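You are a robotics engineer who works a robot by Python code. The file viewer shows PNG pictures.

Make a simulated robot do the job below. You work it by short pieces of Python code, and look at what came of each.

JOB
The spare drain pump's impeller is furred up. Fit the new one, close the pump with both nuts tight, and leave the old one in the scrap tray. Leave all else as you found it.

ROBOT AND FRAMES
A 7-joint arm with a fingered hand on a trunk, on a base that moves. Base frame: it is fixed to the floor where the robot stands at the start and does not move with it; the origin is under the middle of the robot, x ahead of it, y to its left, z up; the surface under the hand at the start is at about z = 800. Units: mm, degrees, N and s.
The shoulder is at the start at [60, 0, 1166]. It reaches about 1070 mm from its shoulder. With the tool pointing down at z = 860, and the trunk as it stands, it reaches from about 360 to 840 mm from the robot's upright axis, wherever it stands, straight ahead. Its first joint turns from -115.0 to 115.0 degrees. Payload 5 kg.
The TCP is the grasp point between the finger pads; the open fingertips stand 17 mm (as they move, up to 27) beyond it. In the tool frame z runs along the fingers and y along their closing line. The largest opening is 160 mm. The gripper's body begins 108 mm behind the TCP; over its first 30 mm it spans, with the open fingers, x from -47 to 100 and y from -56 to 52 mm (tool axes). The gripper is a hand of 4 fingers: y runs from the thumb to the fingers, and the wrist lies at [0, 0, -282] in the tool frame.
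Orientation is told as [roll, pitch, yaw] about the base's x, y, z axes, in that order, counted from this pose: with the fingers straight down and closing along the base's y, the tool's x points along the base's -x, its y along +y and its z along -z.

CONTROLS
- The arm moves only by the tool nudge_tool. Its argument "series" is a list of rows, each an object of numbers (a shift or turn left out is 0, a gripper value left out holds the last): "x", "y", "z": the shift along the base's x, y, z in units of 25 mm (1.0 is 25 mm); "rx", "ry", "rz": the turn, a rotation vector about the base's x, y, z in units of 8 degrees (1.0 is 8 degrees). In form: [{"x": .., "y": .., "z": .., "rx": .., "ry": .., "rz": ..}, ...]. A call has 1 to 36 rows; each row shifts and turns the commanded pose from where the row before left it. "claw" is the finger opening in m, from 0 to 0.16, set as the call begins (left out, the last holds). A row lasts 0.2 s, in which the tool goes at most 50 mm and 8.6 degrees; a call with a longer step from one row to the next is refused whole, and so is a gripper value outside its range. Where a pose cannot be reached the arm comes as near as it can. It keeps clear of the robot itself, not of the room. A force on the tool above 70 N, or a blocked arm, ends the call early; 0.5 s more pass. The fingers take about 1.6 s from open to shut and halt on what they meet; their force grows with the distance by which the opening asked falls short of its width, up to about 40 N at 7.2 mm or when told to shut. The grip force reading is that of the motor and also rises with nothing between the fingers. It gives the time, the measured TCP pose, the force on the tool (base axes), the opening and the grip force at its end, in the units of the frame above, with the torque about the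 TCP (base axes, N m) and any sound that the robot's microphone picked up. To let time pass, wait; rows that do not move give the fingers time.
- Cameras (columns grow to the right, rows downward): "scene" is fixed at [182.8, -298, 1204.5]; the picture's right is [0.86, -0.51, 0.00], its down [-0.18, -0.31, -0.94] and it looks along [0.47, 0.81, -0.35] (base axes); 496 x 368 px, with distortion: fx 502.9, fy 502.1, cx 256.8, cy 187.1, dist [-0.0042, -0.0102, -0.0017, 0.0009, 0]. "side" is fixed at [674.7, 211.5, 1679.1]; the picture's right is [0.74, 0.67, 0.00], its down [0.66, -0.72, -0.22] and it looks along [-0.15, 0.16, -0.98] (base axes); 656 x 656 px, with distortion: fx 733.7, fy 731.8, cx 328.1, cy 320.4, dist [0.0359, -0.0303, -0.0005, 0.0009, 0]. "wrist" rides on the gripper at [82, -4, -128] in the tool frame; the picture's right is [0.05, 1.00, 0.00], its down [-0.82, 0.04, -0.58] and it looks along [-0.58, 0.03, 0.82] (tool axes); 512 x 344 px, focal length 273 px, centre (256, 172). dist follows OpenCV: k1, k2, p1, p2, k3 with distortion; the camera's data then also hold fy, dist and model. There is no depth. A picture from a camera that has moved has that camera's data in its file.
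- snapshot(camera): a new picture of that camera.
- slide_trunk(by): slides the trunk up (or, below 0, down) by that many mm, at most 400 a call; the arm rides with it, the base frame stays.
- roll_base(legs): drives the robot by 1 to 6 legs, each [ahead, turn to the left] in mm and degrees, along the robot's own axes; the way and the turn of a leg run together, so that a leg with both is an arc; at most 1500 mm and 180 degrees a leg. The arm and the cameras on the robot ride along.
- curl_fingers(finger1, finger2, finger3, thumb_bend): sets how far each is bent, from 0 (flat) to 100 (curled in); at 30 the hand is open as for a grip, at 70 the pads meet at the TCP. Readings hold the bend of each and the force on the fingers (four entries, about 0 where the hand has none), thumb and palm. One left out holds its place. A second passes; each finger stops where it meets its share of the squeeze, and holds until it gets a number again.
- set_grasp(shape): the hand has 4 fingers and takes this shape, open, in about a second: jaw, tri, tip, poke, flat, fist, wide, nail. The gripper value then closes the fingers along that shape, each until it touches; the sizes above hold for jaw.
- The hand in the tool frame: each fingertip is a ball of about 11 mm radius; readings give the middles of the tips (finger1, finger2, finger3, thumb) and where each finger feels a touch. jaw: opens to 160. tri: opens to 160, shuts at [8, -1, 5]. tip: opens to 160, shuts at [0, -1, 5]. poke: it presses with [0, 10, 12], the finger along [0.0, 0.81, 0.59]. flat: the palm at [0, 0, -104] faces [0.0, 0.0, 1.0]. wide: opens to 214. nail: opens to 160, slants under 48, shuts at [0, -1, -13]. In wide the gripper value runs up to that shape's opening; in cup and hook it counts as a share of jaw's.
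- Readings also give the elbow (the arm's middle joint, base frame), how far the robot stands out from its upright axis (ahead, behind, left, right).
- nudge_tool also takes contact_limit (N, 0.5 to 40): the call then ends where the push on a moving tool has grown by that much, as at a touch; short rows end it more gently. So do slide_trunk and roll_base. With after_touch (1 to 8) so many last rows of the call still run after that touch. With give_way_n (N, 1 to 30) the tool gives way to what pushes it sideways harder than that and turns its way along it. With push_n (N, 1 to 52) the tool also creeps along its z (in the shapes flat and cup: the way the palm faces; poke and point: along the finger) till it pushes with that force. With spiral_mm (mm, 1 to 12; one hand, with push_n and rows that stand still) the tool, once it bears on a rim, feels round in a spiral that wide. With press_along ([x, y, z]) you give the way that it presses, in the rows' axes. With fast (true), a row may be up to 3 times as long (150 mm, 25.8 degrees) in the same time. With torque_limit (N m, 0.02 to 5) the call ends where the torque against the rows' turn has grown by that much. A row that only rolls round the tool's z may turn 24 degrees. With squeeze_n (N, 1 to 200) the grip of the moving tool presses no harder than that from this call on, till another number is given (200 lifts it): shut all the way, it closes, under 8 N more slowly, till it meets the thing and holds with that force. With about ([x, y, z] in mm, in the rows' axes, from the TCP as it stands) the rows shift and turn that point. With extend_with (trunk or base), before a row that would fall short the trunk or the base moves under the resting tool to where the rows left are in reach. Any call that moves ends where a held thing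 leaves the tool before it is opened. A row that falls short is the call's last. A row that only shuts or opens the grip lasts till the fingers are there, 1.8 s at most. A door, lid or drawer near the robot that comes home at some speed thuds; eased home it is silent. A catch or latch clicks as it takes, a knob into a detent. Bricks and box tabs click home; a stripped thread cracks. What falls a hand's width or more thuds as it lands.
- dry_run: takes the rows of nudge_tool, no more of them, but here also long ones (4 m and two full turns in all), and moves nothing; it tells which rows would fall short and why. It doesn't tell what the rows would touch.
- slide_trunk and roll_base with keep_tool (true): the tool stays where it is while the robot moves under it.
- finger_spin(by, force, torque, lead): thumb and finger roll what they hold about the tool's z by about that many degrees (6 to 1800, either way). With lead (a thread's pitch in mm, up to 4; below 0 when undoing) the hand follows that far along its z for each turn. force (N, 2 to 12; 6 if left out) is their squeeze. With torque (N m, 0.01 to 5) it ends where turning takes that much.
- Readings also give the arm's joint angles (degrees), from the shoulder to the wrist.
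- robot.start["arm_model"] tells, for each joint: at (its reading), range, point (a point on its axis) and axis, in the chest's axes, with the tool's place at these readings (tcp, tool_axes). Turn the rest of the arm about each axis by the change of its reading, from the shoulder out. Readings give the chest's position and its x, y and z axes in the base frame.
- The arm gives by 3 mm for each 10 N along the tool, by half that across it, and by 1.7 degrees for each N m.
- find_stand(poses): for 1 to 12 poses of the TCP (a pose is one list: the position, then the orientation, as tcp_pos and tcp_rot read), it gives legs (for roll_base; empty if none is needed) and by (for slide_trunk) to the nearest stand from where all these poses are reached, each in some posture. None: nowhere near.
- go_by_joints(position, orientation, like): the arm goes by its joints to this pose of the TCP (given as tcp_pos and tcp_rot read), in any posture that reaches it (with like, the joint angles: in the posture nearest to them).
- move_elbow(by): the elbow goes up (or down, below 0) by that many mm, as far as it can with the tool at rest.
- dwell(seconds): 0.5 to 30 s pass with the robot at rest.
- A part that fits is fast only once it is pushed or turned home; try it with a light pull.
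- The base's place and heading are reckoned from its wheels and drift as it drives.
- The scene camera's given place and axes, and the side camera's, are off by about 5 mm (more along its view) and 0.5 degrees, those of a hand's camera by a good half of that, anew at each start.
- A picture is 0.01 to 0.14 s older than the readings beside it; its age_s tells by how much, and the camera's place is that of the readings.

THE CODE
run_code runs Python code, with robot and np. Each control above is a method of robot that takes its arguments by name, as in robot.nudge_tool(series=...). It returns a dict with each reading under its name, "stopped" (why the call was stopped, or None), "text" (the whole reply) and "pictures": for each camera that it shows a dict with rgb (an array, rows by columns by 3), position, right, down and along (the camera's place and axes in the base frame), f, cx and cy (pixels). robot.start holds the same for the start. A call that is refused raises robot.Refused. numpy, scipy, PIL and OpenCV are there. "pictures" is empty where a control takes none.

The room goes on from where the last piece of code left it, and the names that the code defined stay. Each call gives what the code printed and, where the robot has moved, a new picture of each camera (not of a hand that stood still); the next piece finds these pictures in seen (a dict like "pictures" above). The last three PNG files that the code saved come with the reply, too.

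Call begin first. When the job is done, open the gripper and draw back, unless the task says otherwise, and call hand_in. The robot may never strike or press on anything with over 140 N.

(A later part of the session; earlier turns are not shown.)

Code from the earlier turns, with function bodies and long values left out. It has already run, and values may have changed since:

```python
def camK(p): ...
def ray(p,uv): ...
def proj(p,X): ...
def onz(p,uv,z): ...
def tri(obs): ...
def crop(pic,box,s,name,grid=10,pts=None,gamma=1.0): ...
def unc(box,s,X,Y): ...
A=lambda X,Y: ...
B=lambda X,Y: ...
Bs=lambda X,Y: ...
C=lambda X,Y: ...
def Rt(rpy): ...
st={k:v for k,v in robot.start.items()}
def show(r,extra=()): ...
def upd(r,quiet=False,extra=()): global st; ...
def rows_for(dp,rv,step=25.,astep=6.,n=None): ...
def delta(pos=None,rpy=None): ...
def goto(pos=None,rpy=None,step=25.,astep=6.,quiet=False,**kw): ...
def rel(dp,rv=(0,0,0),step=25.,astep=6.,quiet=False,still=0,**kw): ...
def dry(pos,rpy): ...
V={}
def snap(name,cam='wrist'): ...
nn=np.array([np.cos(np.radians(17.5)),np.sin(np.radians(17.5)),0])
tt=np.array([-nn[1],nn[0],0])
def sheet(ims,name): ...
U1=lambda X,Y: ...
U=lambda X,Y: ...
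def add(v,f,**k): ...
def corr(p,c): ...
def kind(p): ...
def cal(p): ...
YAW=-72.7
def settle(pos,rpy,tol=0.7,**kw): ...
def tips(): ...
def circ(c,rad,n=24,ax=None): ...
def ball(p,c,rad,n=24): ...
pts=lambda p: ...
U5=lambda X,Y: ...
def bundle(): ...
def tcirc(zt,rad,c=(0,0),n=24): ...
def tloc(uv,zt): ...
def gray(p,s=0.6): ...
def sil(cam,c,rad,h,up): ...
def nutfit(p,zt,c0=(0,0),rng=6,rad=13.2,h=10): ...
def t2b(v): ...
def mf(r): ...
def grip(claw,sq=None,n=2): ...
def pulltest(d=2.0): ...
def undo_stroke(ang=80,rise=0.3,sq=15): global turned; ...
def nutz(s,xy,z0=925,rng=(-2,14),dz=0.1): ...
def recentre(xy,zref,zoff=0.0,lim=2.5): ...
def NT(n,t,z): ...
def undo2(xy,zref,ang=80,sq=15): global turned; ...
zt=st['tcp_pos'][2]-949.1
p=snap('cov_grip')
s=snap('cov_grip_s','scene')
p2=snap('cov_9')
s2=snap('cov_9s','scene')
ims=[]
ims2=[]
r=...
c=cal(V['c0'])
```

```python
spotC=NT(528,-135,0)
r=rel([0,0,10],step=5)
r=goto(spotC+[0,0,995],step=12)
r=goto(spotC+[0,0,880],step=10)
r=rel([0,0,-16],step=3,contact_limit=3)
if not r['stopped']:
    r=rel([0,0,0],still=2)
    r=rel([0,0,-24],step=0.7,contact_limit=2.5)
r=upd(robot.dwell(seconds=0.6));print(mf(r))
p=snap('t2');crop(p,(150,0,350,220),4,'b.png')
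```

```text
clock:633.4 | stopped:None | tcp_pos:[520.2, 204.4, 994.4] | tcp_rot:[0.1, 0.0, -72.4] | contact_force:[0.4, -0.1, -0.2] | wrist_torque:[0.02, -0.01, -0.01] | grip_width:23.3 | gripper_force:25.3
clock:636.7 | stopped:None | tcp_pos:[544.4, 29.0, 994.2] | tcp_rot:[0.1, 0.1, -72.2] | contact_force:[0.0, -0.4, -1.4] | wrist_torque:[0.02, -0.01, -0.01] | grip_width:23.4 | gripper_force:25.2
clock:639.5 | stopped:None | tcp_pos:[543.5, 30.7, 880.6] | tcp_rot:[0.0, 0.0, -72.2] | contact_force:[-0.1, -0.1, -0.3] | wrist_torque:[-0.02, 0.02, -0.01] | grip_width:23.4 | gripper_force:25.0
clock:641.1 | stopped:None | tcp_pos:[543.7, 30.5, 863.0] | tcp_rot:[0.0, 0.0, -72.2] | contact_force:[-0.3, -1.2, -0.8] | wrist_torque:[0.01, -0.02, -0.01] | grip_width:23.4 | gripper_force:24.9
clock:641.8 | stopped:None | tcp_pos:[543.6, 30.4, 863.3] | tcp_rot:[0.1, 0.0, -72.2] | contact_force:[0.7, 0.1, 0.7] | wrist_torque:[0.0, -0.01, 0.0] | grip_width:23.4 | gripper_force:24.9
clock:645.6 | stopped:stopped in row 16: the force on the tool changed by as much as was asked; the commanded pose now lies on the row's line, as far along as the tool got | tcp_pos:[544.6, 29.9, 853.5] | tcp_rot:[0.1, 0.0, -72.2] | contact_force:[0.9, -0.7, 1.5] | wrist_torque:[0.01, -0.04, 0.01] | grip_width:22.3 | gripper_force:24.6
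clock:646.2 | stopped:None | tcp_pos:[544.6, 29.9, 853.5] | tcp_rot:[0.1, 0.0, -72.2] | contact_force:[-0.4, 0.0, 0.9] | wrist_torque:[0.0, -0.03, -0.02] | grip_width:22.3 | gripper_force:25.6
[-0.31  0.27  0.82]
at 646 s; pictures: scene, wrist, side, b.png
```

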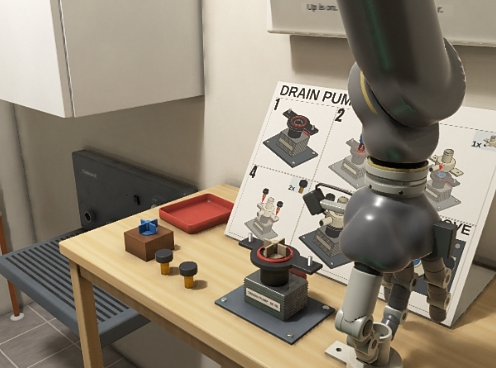

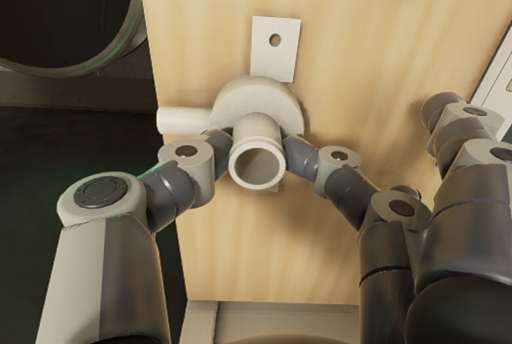

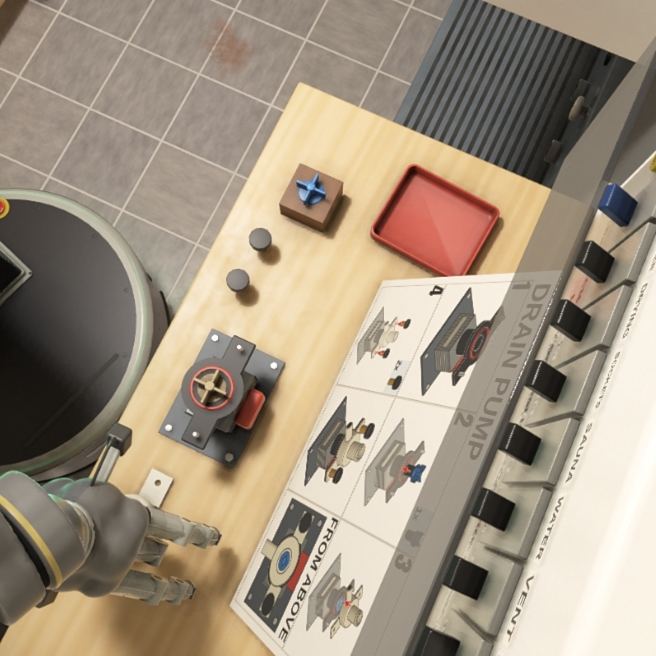

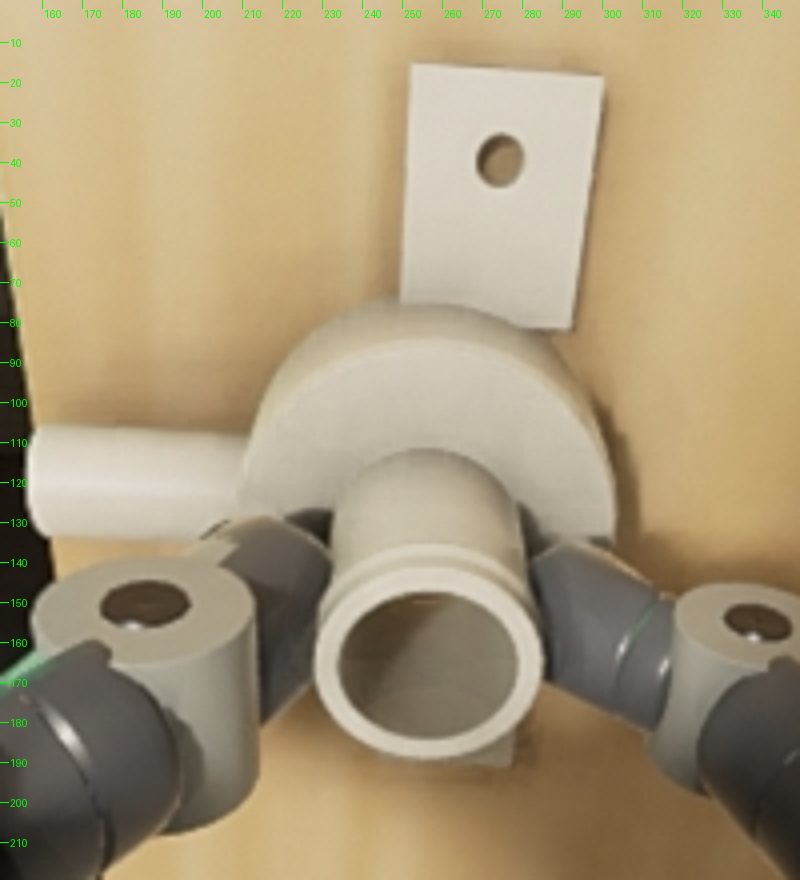

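```python
PCT=np.array(st['tcp_pos'])
grip(0.032,n=3);grip(0.05,n=3);snap('cov_table')
r=rel([0,0,50],step=8)
r=goto([544,30,980],step=20)
r=goto([520,204.3,980],[0,0,YAW],step=20)
r=rel([0,0,-35],step=8,still=2)
p=snap('i0');s=snap('i0s','scene')
crop(p,(190,30,330,190),6,'a.png');crop(s,(230,215,330,290),9,'b.png',gamma=.7)
```

```text
clock:650.8 | stopped:None | tcp_pos:[543.7, 30.1, 904.6] | tcp_rot:[0.2, -0.1, -72.2] | contact_force:[0.6, -0.5, 0.1] | wrist_torque:[-0.02, -0.01, -0.01] | grip_width:49.6 | gripper_force:0.1
clock:652.0 | stopped:None | tcp_pos:[543.4, 31.0, 979.7] | tcp_rot:[0.2, 0.0, -72.2] | contact_force:[0.0, 0.1, -0.4] | wrist_torque:[-0.02, -0.01, 0.03] | grip_width:49.6 | gripper_force:0.0
clock:654.3 | stopped:None | tcp_pos:[520.3, 205.0, 978.7] | tcp_rot:[-0.4, 0.0, -72.9] | contact_force:[-0.3, 0.5, -0.2] | wrist_torque:[0.02, -0.01, 0.0] | grip_width:49.6 | gripper_force:0.1
clock:655.7 | stopped:None | tcp_pos:[520.9, 203.4, 944.2] | tcp_rot:[-0.4, 0.1, -72.9] | contact_force:[0.3, -0.1, 0.3] | wrist_torque:[0.0, 0.01, 0.03] | grip_width:49.6 | gripper_force:0.1
at 656 s; pictures: scene, wrist, side, a.png, b.png
```

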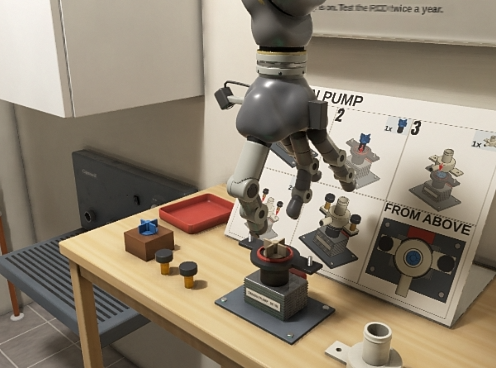

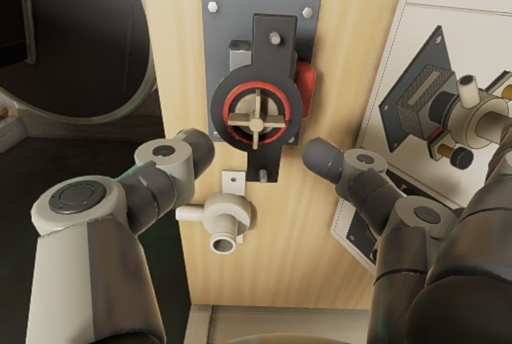

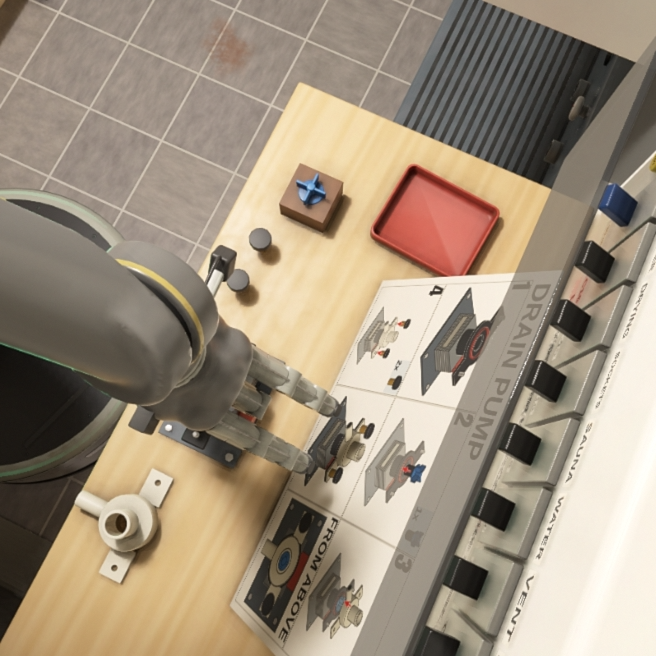

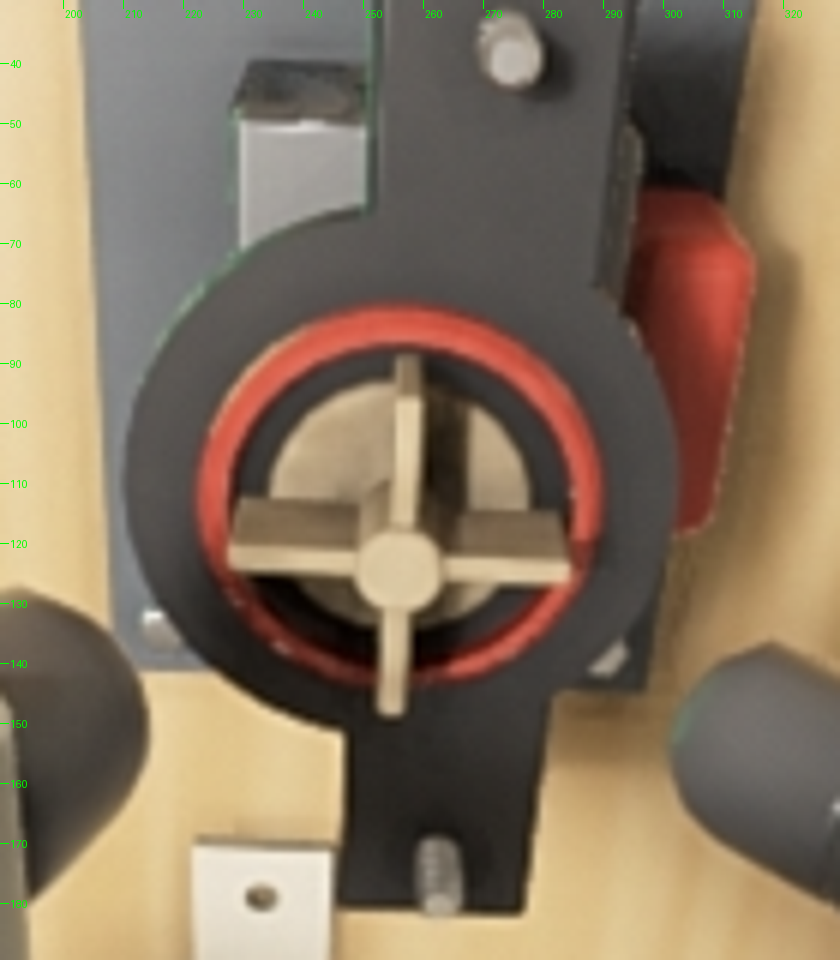

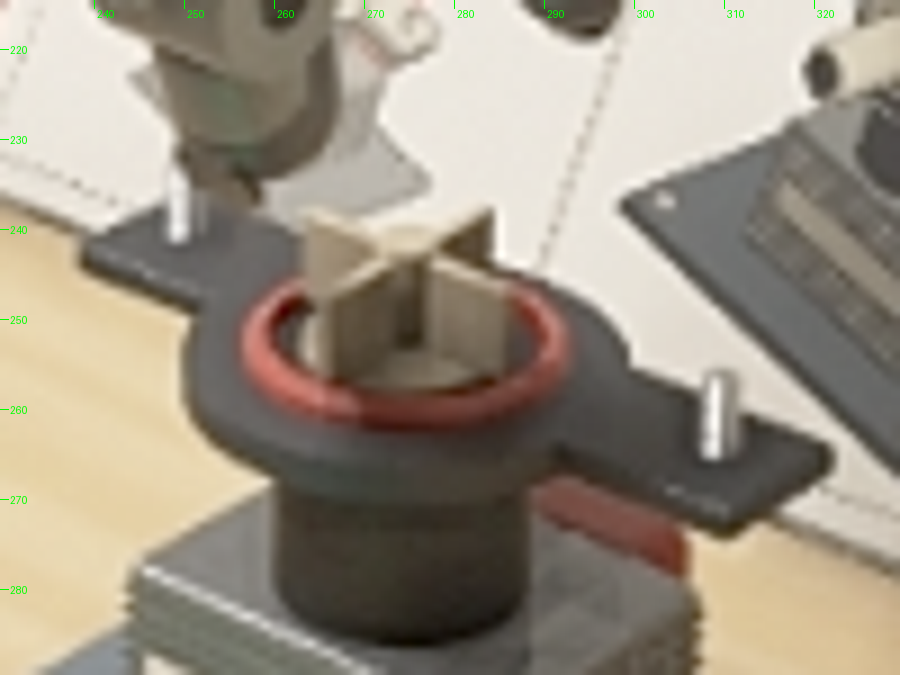

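```python
W=lambda X,Y:unc((190,30),6,X,Y);Sx=lambda X,Y:unc((230,215),9,X,Y)
pc,scn=cal(V['i0']),cal(V['i0s'])
for n,a,b in [('hub',(400,570),(410,240)),('vF',(228,555),(328,301)),('vB',(570,572),(494,207)),('vL',(410,397),(305,212)),('vR',(391,715),(505,287)),('ring',(400,497),(406,343)),('studL',(513,63),(178,165)),('studR',(440,900),(721,377)),('studRbase',(438,855),(718,455)),('earRF',(340,910),(724,522)),('earRB',(525,914),(833,455))]:
    q,e=tri([(pc,W(*a)),(scn,Sx(*b))]);print(n,q,e,'| scene only z at known xy')
for z in (903,905,907): print(z,proj(scn,[520.3,204.6,z]),proj(pc,[520.3,204.6,z]))
crop(scn,(230,215,330,290),9,'b.png',gamma=.7,pts=proj(scn,np.vstack([circ([520.3,204.6,890],22),circ([520.3,204.6,905],19),circ([520.3,204.6,886.5],33)])))
T=tips();print(T)
crop(scn,(230,185,330,260),9,'a.png',gamma=.7,pts=proj(scn,np.vstack([ball(scn,T[1],11),ball(scn,T[3],13)])))
```

```text
hub [520.11 203.66 904.74] [0.01, 0.01] | scene only z at known xy
vF [501.7  197.43 902.24] [0.14, 0.14] | scene only z at known xy
vB [538.78 209.27 903.01] [0.18, 0.18] | scene only z at known xy
vL [514.   222.34 903.06] [0.48, 0.48] | scene only z at known xy
vR [525.3  185.48 903.88] [0.53, 0.53] | scene only z at known xy
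ring [519.98 204.64 887.02] [0.38, 0.38] | scene only z at known xy
studL [511.99 255.64 897.62] [1.01, 1.01] | scene only z at known xy
studR [542.94 157.04 897.3 ] [0.12, 0.12] | scene only z at known xy
studRbase [542.89 156.25 885.23] [0.52, 0.52] | scene only z at known xy
earRF [533.23 141.76 884.39] [0.61, 0.61] | scene only z at known xy
earRB [558.88 149.92 883.73] [0.54, 0.54] | scene only z at known xy
903 [[274.74 242.03]] [[256.88 122.29]]
905 [[274.76 240.69]] [[256.88 123.55]]
907 [[274.79 239.34]] [[256.87 124.84]]
[[631.47 268.78 958.98]
 [554.64 214.31 937.55]
 [649.18 211.87 958.08]
 [485.06 192.28 940.66]]
at 656 s; pictures: b.png, a.png
```

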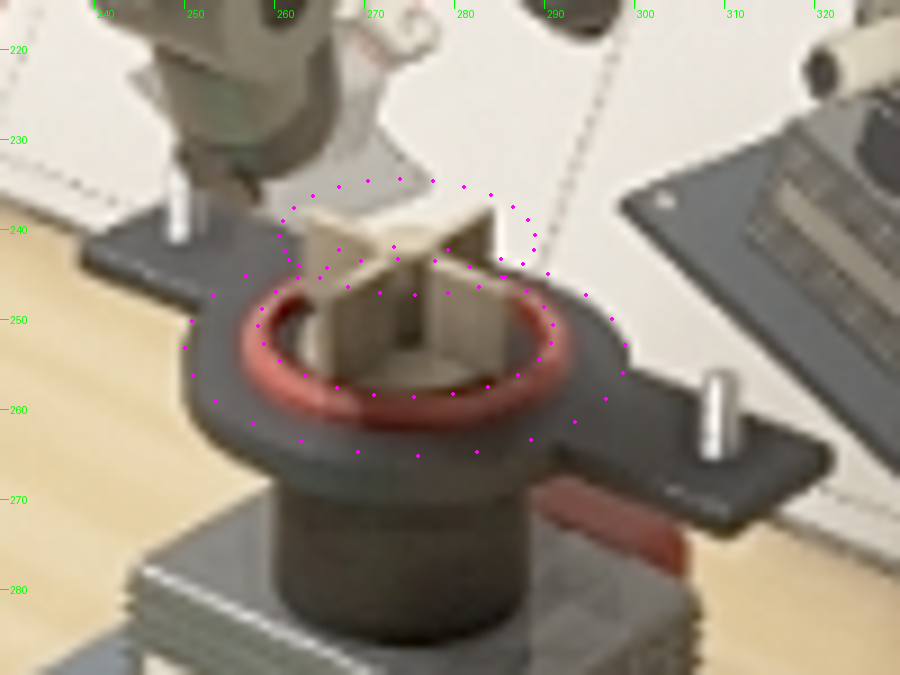

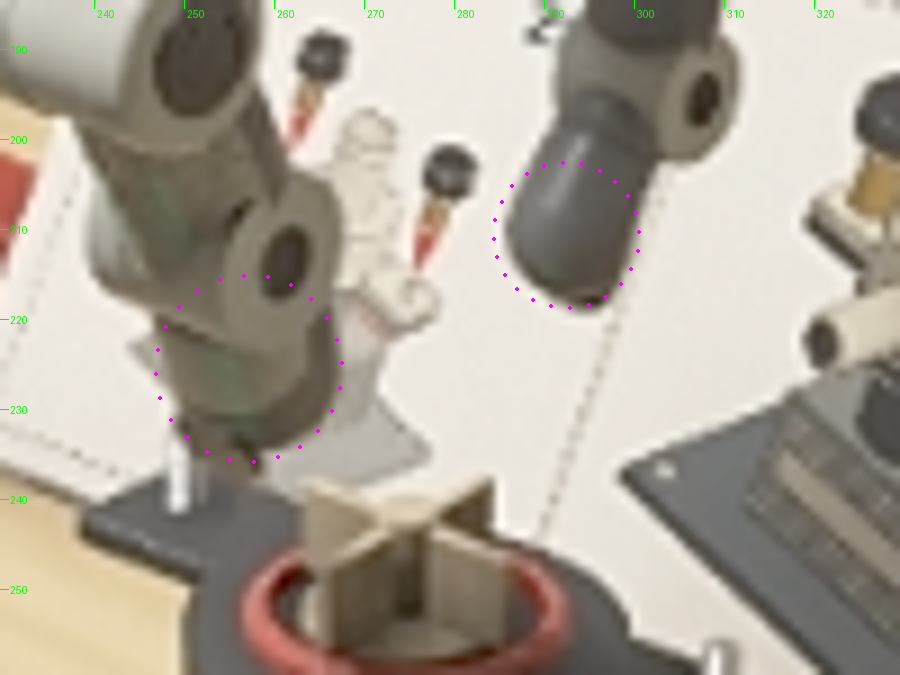

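```python
e=tloc(W(400,570),st['tcp_pos'][2]-904.7);print(e)
YI=-117.9
r=rel(t2b([e[0],e[1],0]),[0,0,YI-st['tcp_rot'][2]],astep=8,claw=0.054)
r=rel([0,0,915-st['tcp_pos'][2]],step=4,contact_limit=3);r=upd(robot.dwell(seconds=0.5))
p=snap('i1');s=snap('i1s','scene');zt=st['tcp_pos'][2]-904.7
crop(p,(190,80,330,210),6,'a.png',pts=np.vstack([tcirc(zt,5),tcirc(zt+17.7,22)]));crop(s,(230,205,330,280),9,'b.png',gamma=.7)
```

```text
[ 0.37 -1.06 39.5 ]
clock:657.3 | stopped:None | tcp_pos:[519.9, 204.8, 943.8] | tcp_rot:[-0.6, 0.2, -117.9] | contact_force:[-0.6, 0.5, -0.8] | wrist_torque:[-0.01, 0.03, 0.0] | grip_width:53.2 | gripper_force:0.0
clock:659.3 | stopped:None | tcp_pos:[520.5, 202.9, 914.4] | tcp_rot:[-0.6, 0.1, -117.8] | contact_force:[1.0, 1.1, 0.0] | wrist_torque:[0.0, -0.01, -0.03] | grip_width:53.2 | gripper_force:0.0
clock:659.8 | stopped:None | tcp_pos:[520.4, 202.8, 914.6] | tcp_rot:[-0.6, 0.1, -117.8] | contact_force:[-0.6, 0.3, -0.3] | wrist_torque:[-0.03, 0.01, -0.02] | grip_width:53.2 | gripper_force:0.1
at 660 s; pictures: scene, wrist, side, a.png, b.png
```

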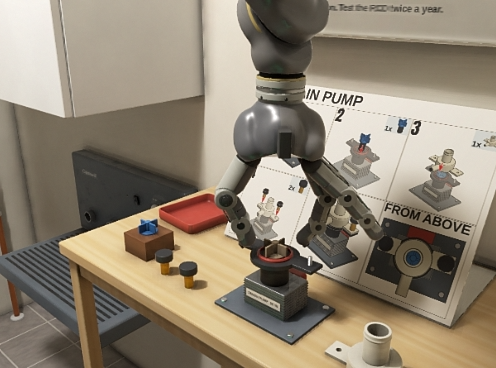

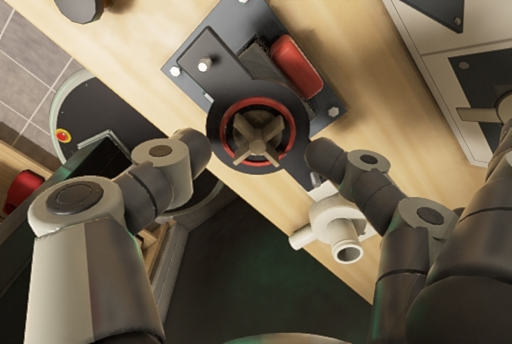

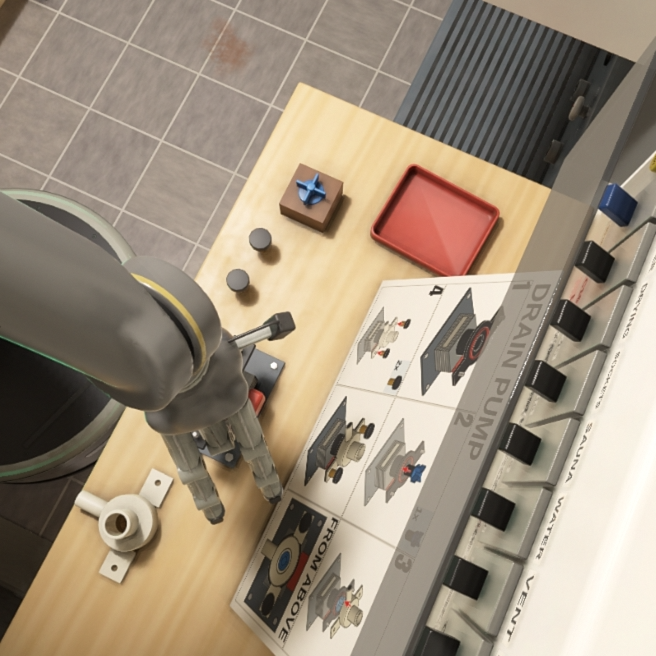

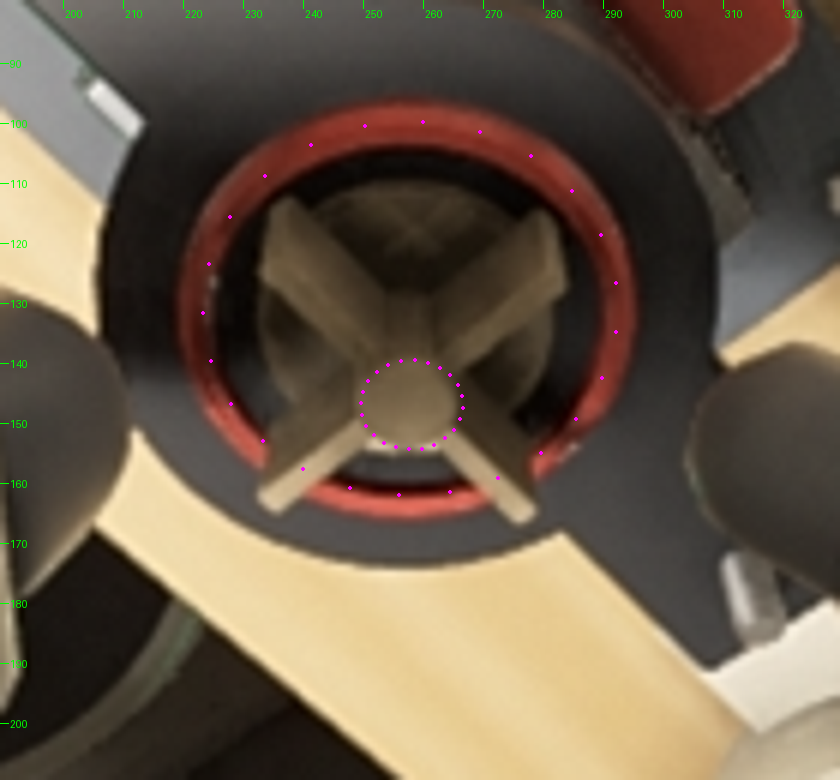

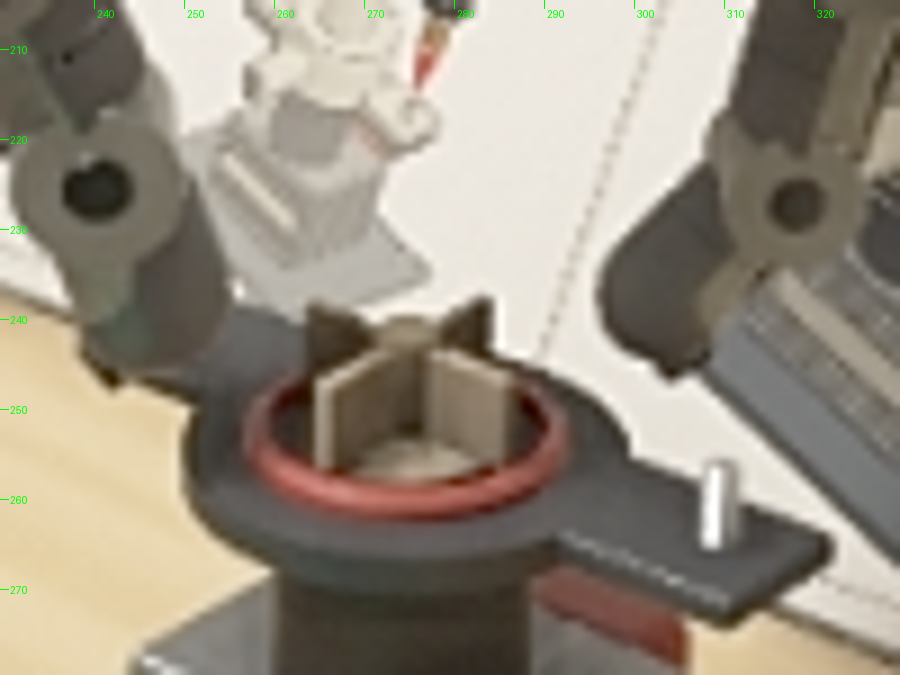

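```python
r=rel(t2b([0,-0.4,0]),[0.5,0,0],claw=0.024,still=4);print(r['fingertips'])
r=rel([0,0,-9],step=0.6,contact_limit=2);print(r.get('touch'))
if r['stopped']: r=rel([0,0,0.8],still=2)
r=grip(0.0,15,4);show(r,['finger forces','touch','fingertips'])
r=upd(robot.dwell(seconds=0.6));print(mf(r));PI=np.array(st['tcp_pos'])
p=snap('i2');s=snap('i2s','scene')
crop(p,(190,80,330,210),6,'a.png');crop(s,(230,205,330,280),9,'b.png',gamma=.7)
```

```text
clock:661.3 | stopped:None | tcp_pos:[518.9, 204.3, 915.5] | tcp_rot:[-0.4, 0.6, -117.8] | contact_force:[-0.1, 0.2, 0.0] | wrist_torque:[0.0, 0.0, -0.02] | grip_width:23.9 | gripper_force:0.2
[[30.3, 123.6, -14.1], [0.1, 21.1, 5.7], [-29.6, 125.0, -14.8], [0.0, -22.8, 2.8]]
clock:664.9 | stopped:stopped in row 15: the force on the tool changed by as much as was asked; the commanded pose now lies on the row's line, as far along as the tool got | tcp_pos:[519.4, 204.9, 907.9] | tcp_rot:[-0.4, 0.6, -117.8] | contact_force:[-0.2, -0.5, 0.5] | wrist_torque:[-0.01, -0.01, -0.01] | grip_width:24.0 | gripper_force:0.0
[None, [3.2, 21.0, 18.3], None, None]
clock:665.7 | stopped:None | tcp_pos:[520.0, 205.1, 909.3] | tcp_rot:[-0.4, 0.6, -117.8] | contact_force:[-0.4, 0.8, 0.0] | wrist_torque:[-0.05, 0.03, 0.02] | grip_width:24.3 | gripper_force:0.1
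clock:667.8 | stopped:None | tcp_pos:[520.0, 205.1, 909.2] | tcp_rot:[-0.4, 0.6, -117.8] | contact_force:[-0.1, -0.6, -0.2] | wrist_torque:[0.03, -0.01, 0.03] | grip_width:10.0 | gripper_force:7.0 | finger forces:[0.0, 5.8, 0.0, 0.0, 5.7, 0.1] | touch:[None, [-0.1, 8.0, 6.7], None, [-0.1, -9.9, 5.3]] | fingertips:[[30.4, 99.2, 3.3], [-1.0, 13.9, 6.0], [-29.8, 98.6, 2.8], [-0.3, -18.4, 4.1]]
clock:668.4 | stopped:None | tcp_pos:[520.1, 205.1, 909.2] | tcp_rot:[-0.4, 0.6, -117.8] | contact_force:[-0.5, 0.7, 0.2] | wrist_torque:[0.02, 0.0, 0.01] | grip_width:10.0 | gripper_force:6.9
[-0.06 -0.12  0.18]
at 668 s; pictures: scene, wrist, side, a.png, b.png
```

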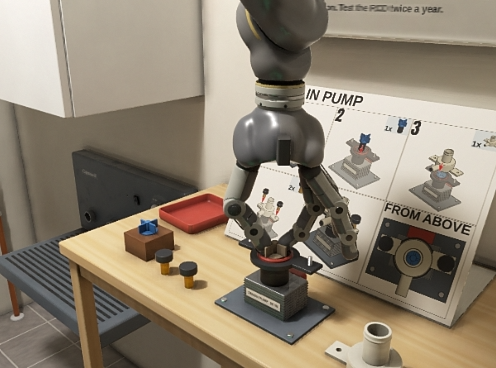

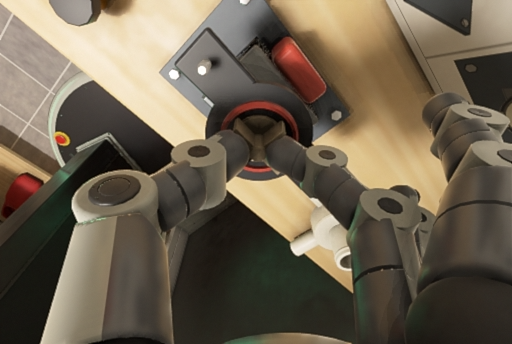

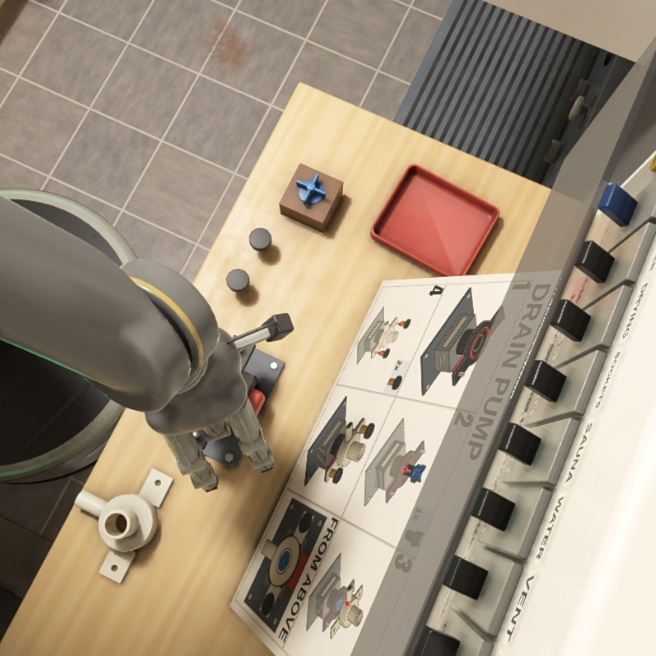

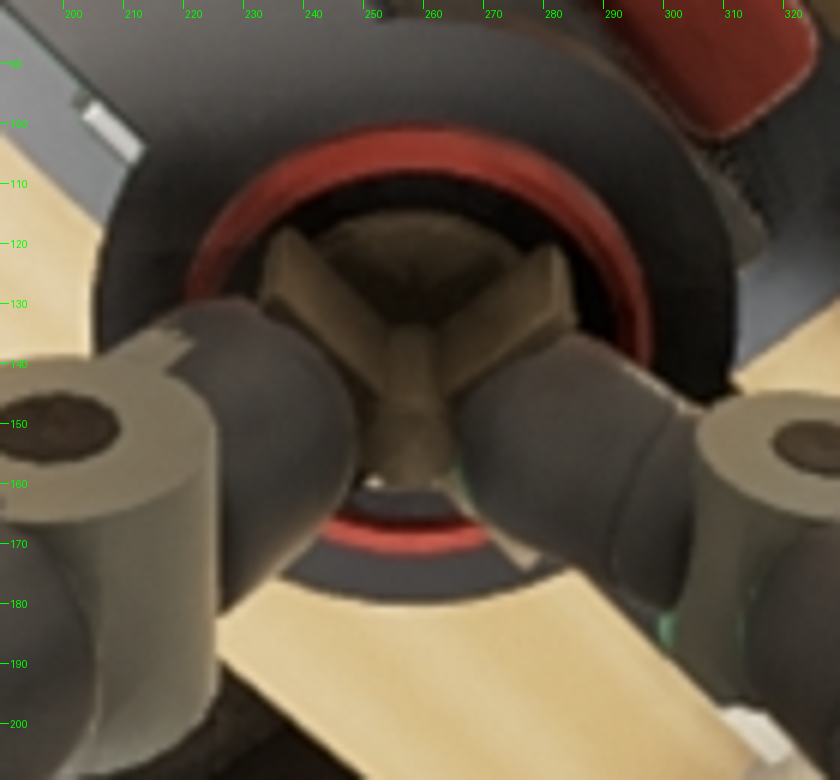

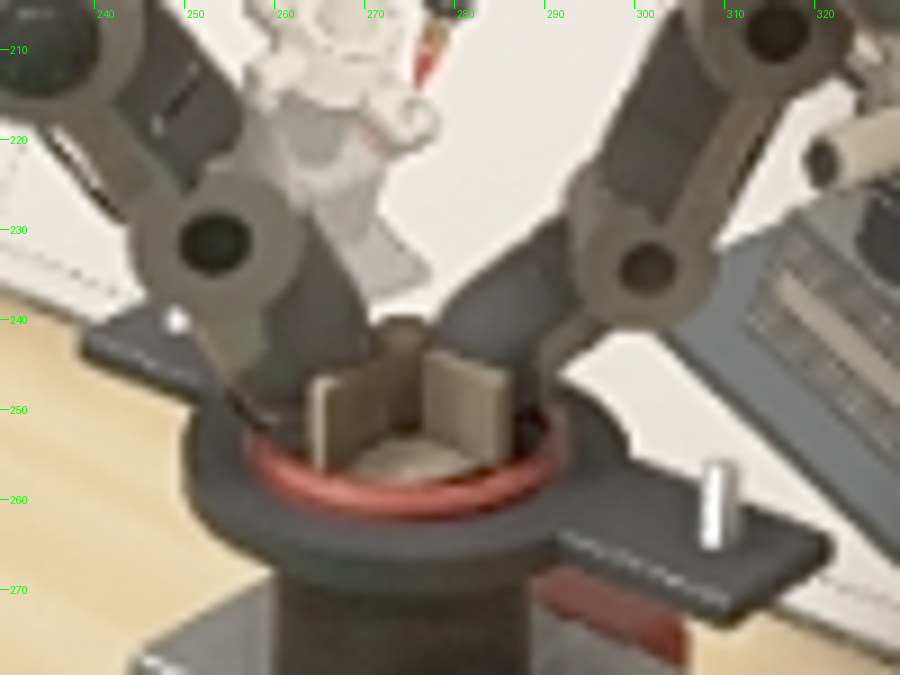

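```python
r=grip(0.015,n=4);show(r,['fingertips','touch'])
r=rel([0,0,-5],step=0.5,contact_limit=2);print(r.get('touch'))
if r['stopped']: r=rel([0,0,0.3],still=2)
r=grip(0.0,15,4);show(r,['finger forces','touch','fingertips'])
r=upd(robot.dwell(seconds=0.6));print(mf(r));PI=np.array(st['tcp_pos'])
p=snap('i2');s=snap('i2s','scene')
crop(p,(190,80,330,210),6,'a.png');crop(s,(230,205,330,280),9,'b.png',gamma=.7)
```

```text
clock:670.1 | stopped:None | tcp_pos:[520.0, 205.1, 909.4] | tcp_rot:[-0.4, 0.6, -117.8] | contact_force:[0.1, 1.3, -0.4] | wrist_torque:[0.01, 0.01, 0.0] | grip_width:14.8 | gripper_force:0.1 | fingertips:[[29.3, 120.9, -11.6], [0.3, 17.8, 4.8], [-29.9, 120.4, -12.3], [-0.4, -20.9, 4.5]] | touch:None
clock:672.2 | stopped:stopped in row 8: the force on the tool changed by as much as was asked; the commanded pose now lies on the row's line, as far along as the tool got | tcp_pos:[518.4, 205.1, 905.5] | tcp_rot:[-0.5, 0.6, -117.8] | contact_force:[0.3, -0.6, 0.7] | wrist_torque:[0.03, 0.04, -0.01] | grip_width:14.6 | gripper_force:0.1
[None, None, None, [-2.4, -23.0, 19.8]]
clock:672.9 | stopped:None | tcp_pos:[518.4, 205.1, 905.6] | tcp_rot:[-0.5, 0.6, -117.8] | contact_force:[0.2, 0.4, 0.3] | wrist_torque:[0.01, 0.06, 0.0] | grip_width:14.1 | gripper_force:0.0
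clock:674.4 | stopped:None | tcp_pos:[519.1, 204.7, 906.2] | tcp_rot:[-0.7, 0.7, -117.8] | contact_force:[-1.2, 0.6, 2.3] | wrist_torque:[0.06, 0.09, 0.0] | grip_width:13.1 | gripper_force:11.4 | finger forces:[0.1, 6.8, 0.1, 0.1, 8.3, 0.0] | touch:[None, [-1.1, 8.3, 7.3], None, [-1.0, -19.4, 15.6]] | fingertips:[[29.5, 107.7, -2.8], [0.0, 13.3, 4.8], [-30.1, 108.3, -3.5], [-0.6, -19.6, 4.4]]
clock:675.0 | stopped:None | tcp_pos:[518.9, 204.8, 906.2] | tcp_rot:[-1.0, 0.6, -117.9] | contact_force:[-2.4, 0.8, 2.3] | wrist_torque:[0.11, 0.16, 0.01] | grip_width:12.4 | gripper_force:15.2
[-1.45  0.88  2.37]
at 675 s; pictures: scene, wrist, side, a.png, b.png
```

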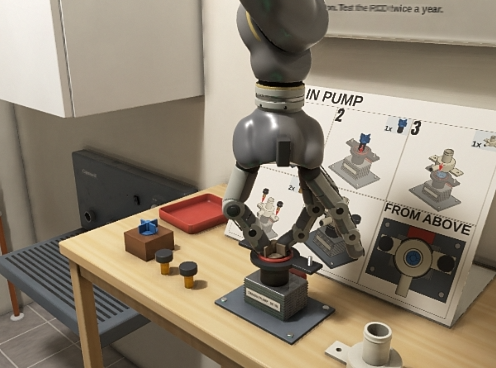

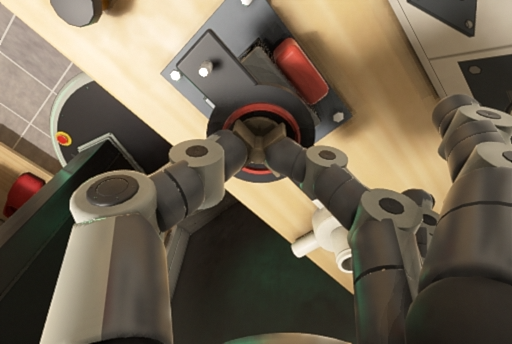

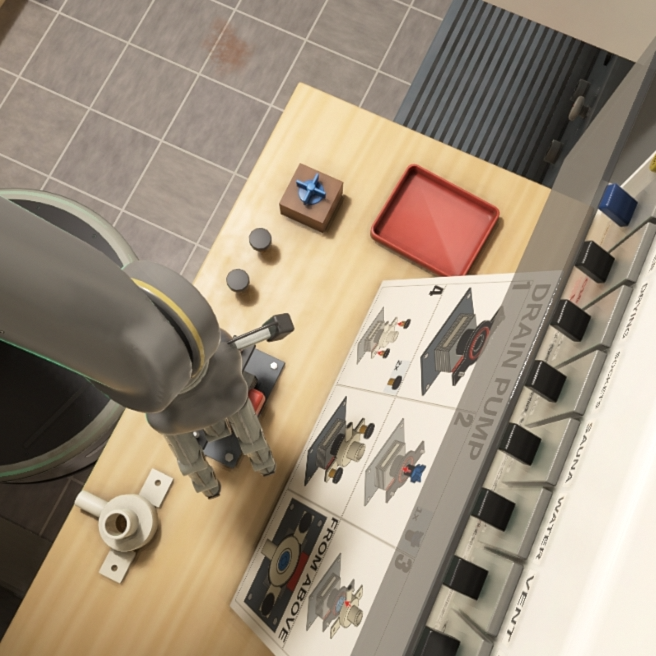

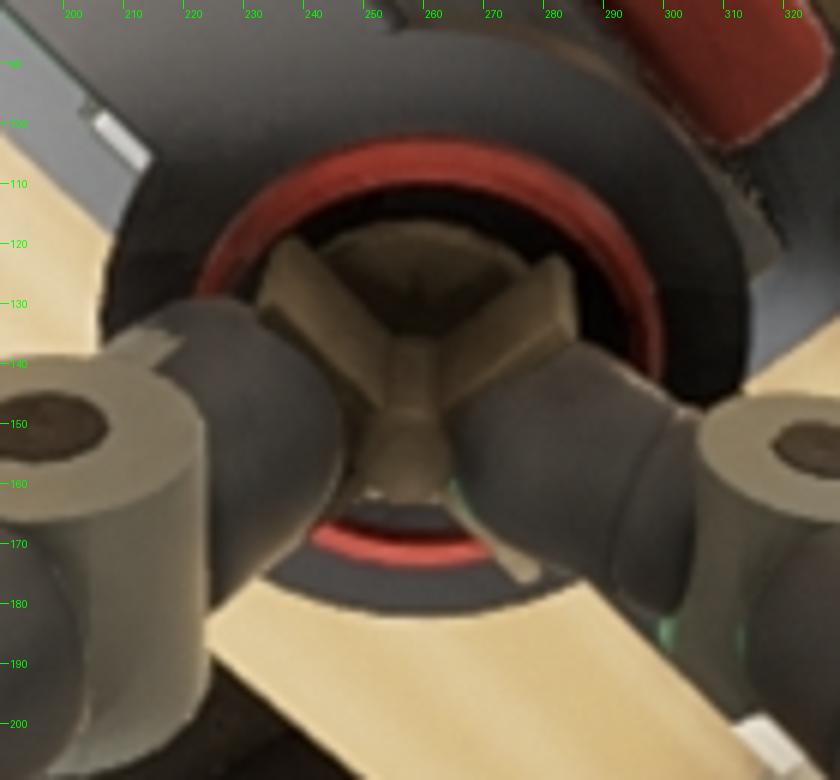

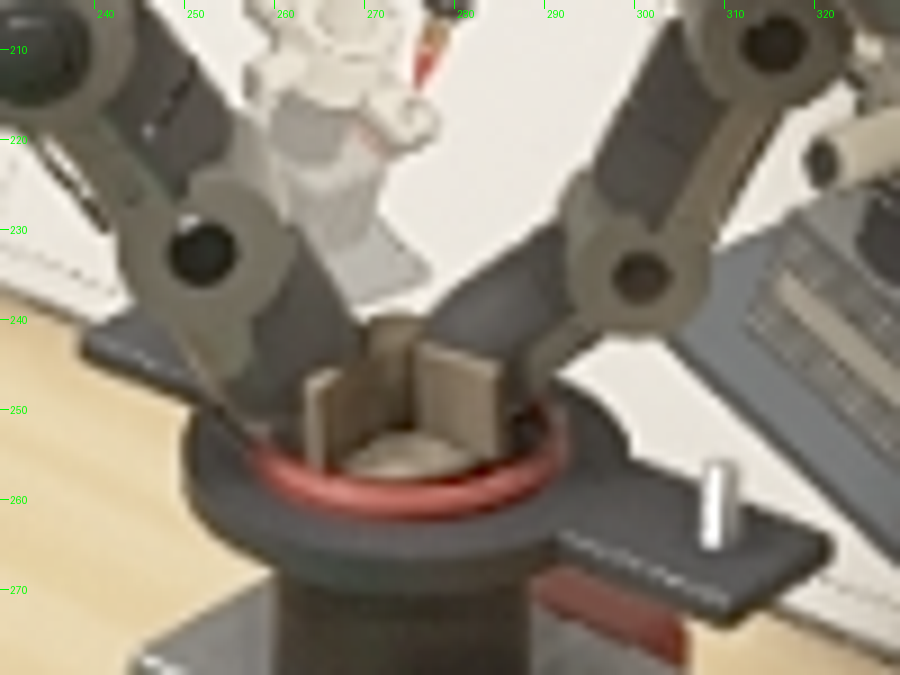

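```python
r=grip(0.017,n=3)
r=rel(t2b([0,1.0,0])+[0,0,1.5],still=3);print(r.get('touch'))
r=grip(0.0,15,4);r=upd(robot.dwell(seconds=0.8),extra=['finger forces','touch','fingertips']);print(mf(r));PI=np.array(st['tcp_pos'])
p=snap('i2');s=snap('i2s','scene')
crop(p,(190,80,330,210),6,'a.png');crop(s,(230,205,330,280),9,'b.png',gamma=.7)
```

```text
clock:677.1 | stopped:None | tcp_pos:[519.5, 204.0, 908.6] | tcp_rot:[-0.5, 0.6, -117.8] | contact_force:[0.0, 0.6, -0.3] | wrist_torque:[-0.01, -0.04, -0.03] | grip_width:15.6 | gripper_force:0.1
None
clock:679.2 | stopped:None | tcp_pos:[519.6, 204.0, 908.3] | tcp_rot:[-0.5, 0.6, -117.8] | contact_force:[-0.6, 0.8, -0.4] | wrist_torque:[-0.03, 0.0, 0.01] | grip_width:11.2 | gripper_force:15.1 | finger forces:[0.0, 11.7, 0.0, 0.0, 11.7, 0.1] | touch:[None, [-0.1, 7.0, 4.8], None, [-0.8, -10.4, 4.1]] | fingertips:[[30.0, 96.7, 2.8], [0.5, 13.1, 5.7], [-29.9, 95.1, 4.2], [-0.1, -16.3, 3.6]]
[-0.19 -0.29 -0.03]
at 679 s; pictures: scene, wrist, side, a.png, b.png
```

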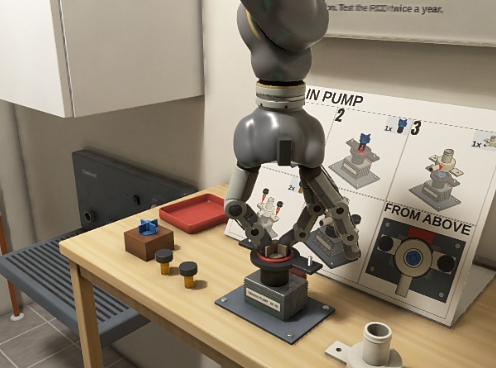

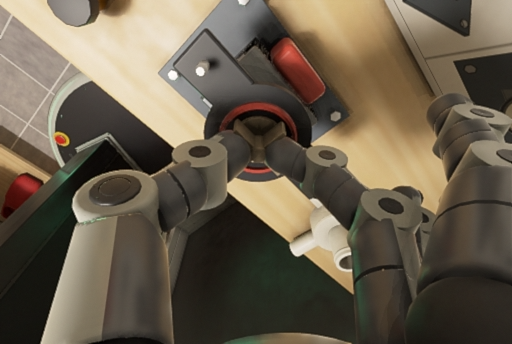

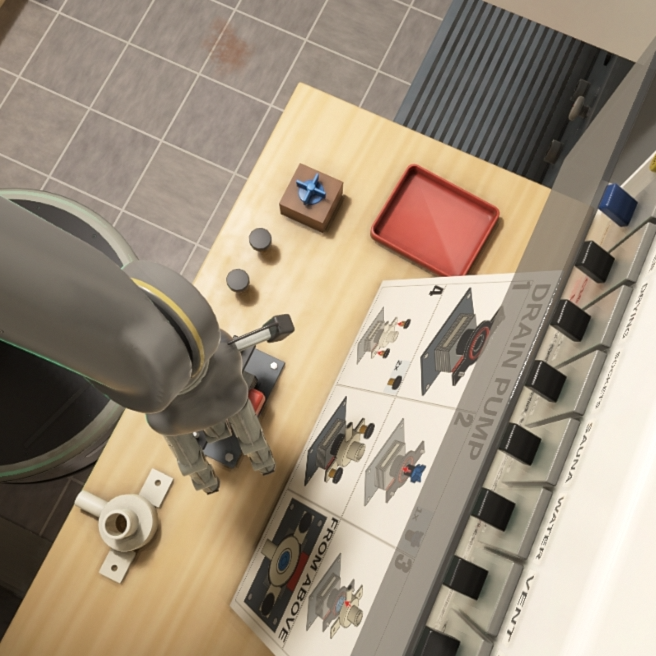

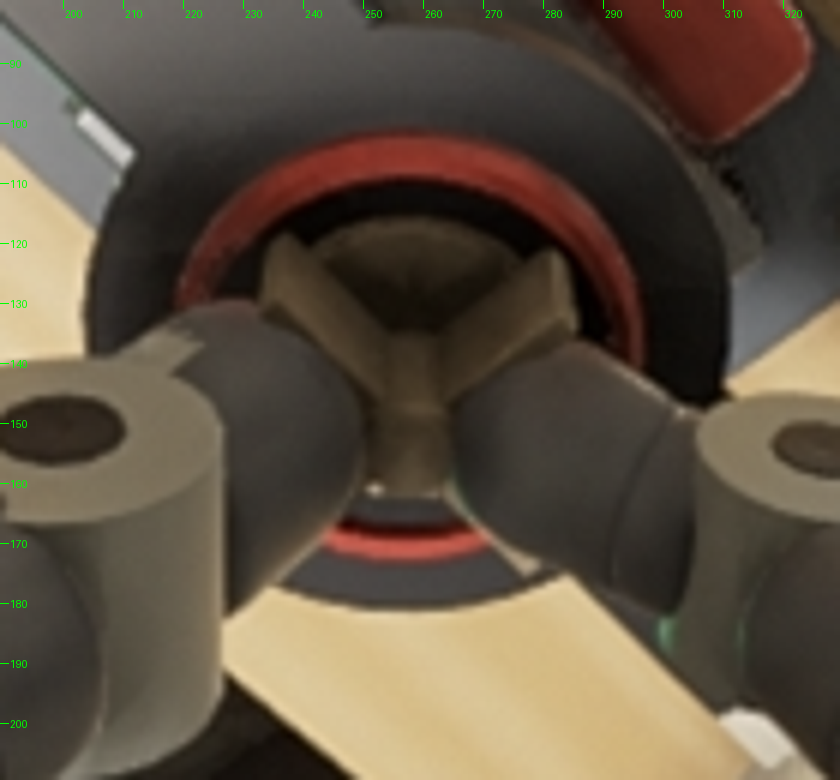

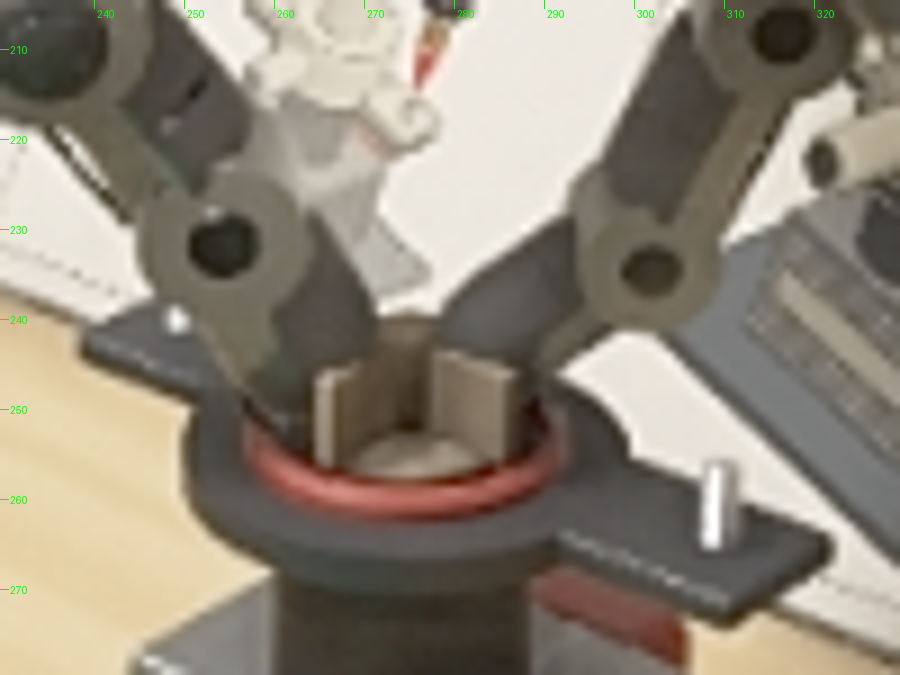

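```python
ims=[];ims2=[];h=0
for d in (2,3,5,10,10,12):
    r=rel([0,0,d],step=1.2,contact_limit=10,still=3,quiet=True);h+=d;print(h,r['tcp_pos'],mf(r),r['grip_width'],r['gripper_force'],r.get('touch'),r['stopped'])
    snap(f'old_{h}');snap(f'old_{h}s','scene')
    if d>=5: ims.append(crop(V[f'old_{h}s'],(245,195,305,275),6,None,gamma=.7));ims2.append(crop(V[f'old_{h}'],(210,70,310,190),3.6,None,gamma=.7))
    if r['stopped']:break
if ims: sheet(ims,'a.png');sheet(ims2,'b.png')
```

```text
2 [519.6, 204.9, 910.1] [0.   0.04 0.  ] 11.2 14.8 [None, [0.1, 6.3, 5.5], None, [-0.6, -10.5, 3.8]] None
5 [520.0, 203.9, 912.8] [ 0.18  0.36 -0.67] 11.2 14.8 [None, [0.3, 7.4, 5.2], None, [0.9, -10.1, 4.6]] None
10 [518.6, 204.9, 918.7] [-0.24  0.29 -0.69] 11.2 14.8 [None, [0.1, 6.5, 5.5], None, [0.6, -10.1, 3.5]] None
20 [519.3, 205.0, 927.8] [ 0.04 -0.01 -0.46] 11.2 15.0 [None, [0.4, 6.7, 4.7], None, [0.3, -10.5, 3.4]] None
30 [519.9, 203.6, 938.3] [ 0.19  0.54 -0.73] 11.2 14.9 [None, [-0.5, 6.9, 4.9], None, [1.1, -10.2, 4.3]] None
42 [521.0, 203.8, 949.9] [-0.21  0.15 -0.61] 11.2 14.6 [None, [-0.1, 6.7, 4.3], None, [-0.8, -9.7, 4.6]] None
at 692 s; pictures: scene, wrist, side, a.png, b.png
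```

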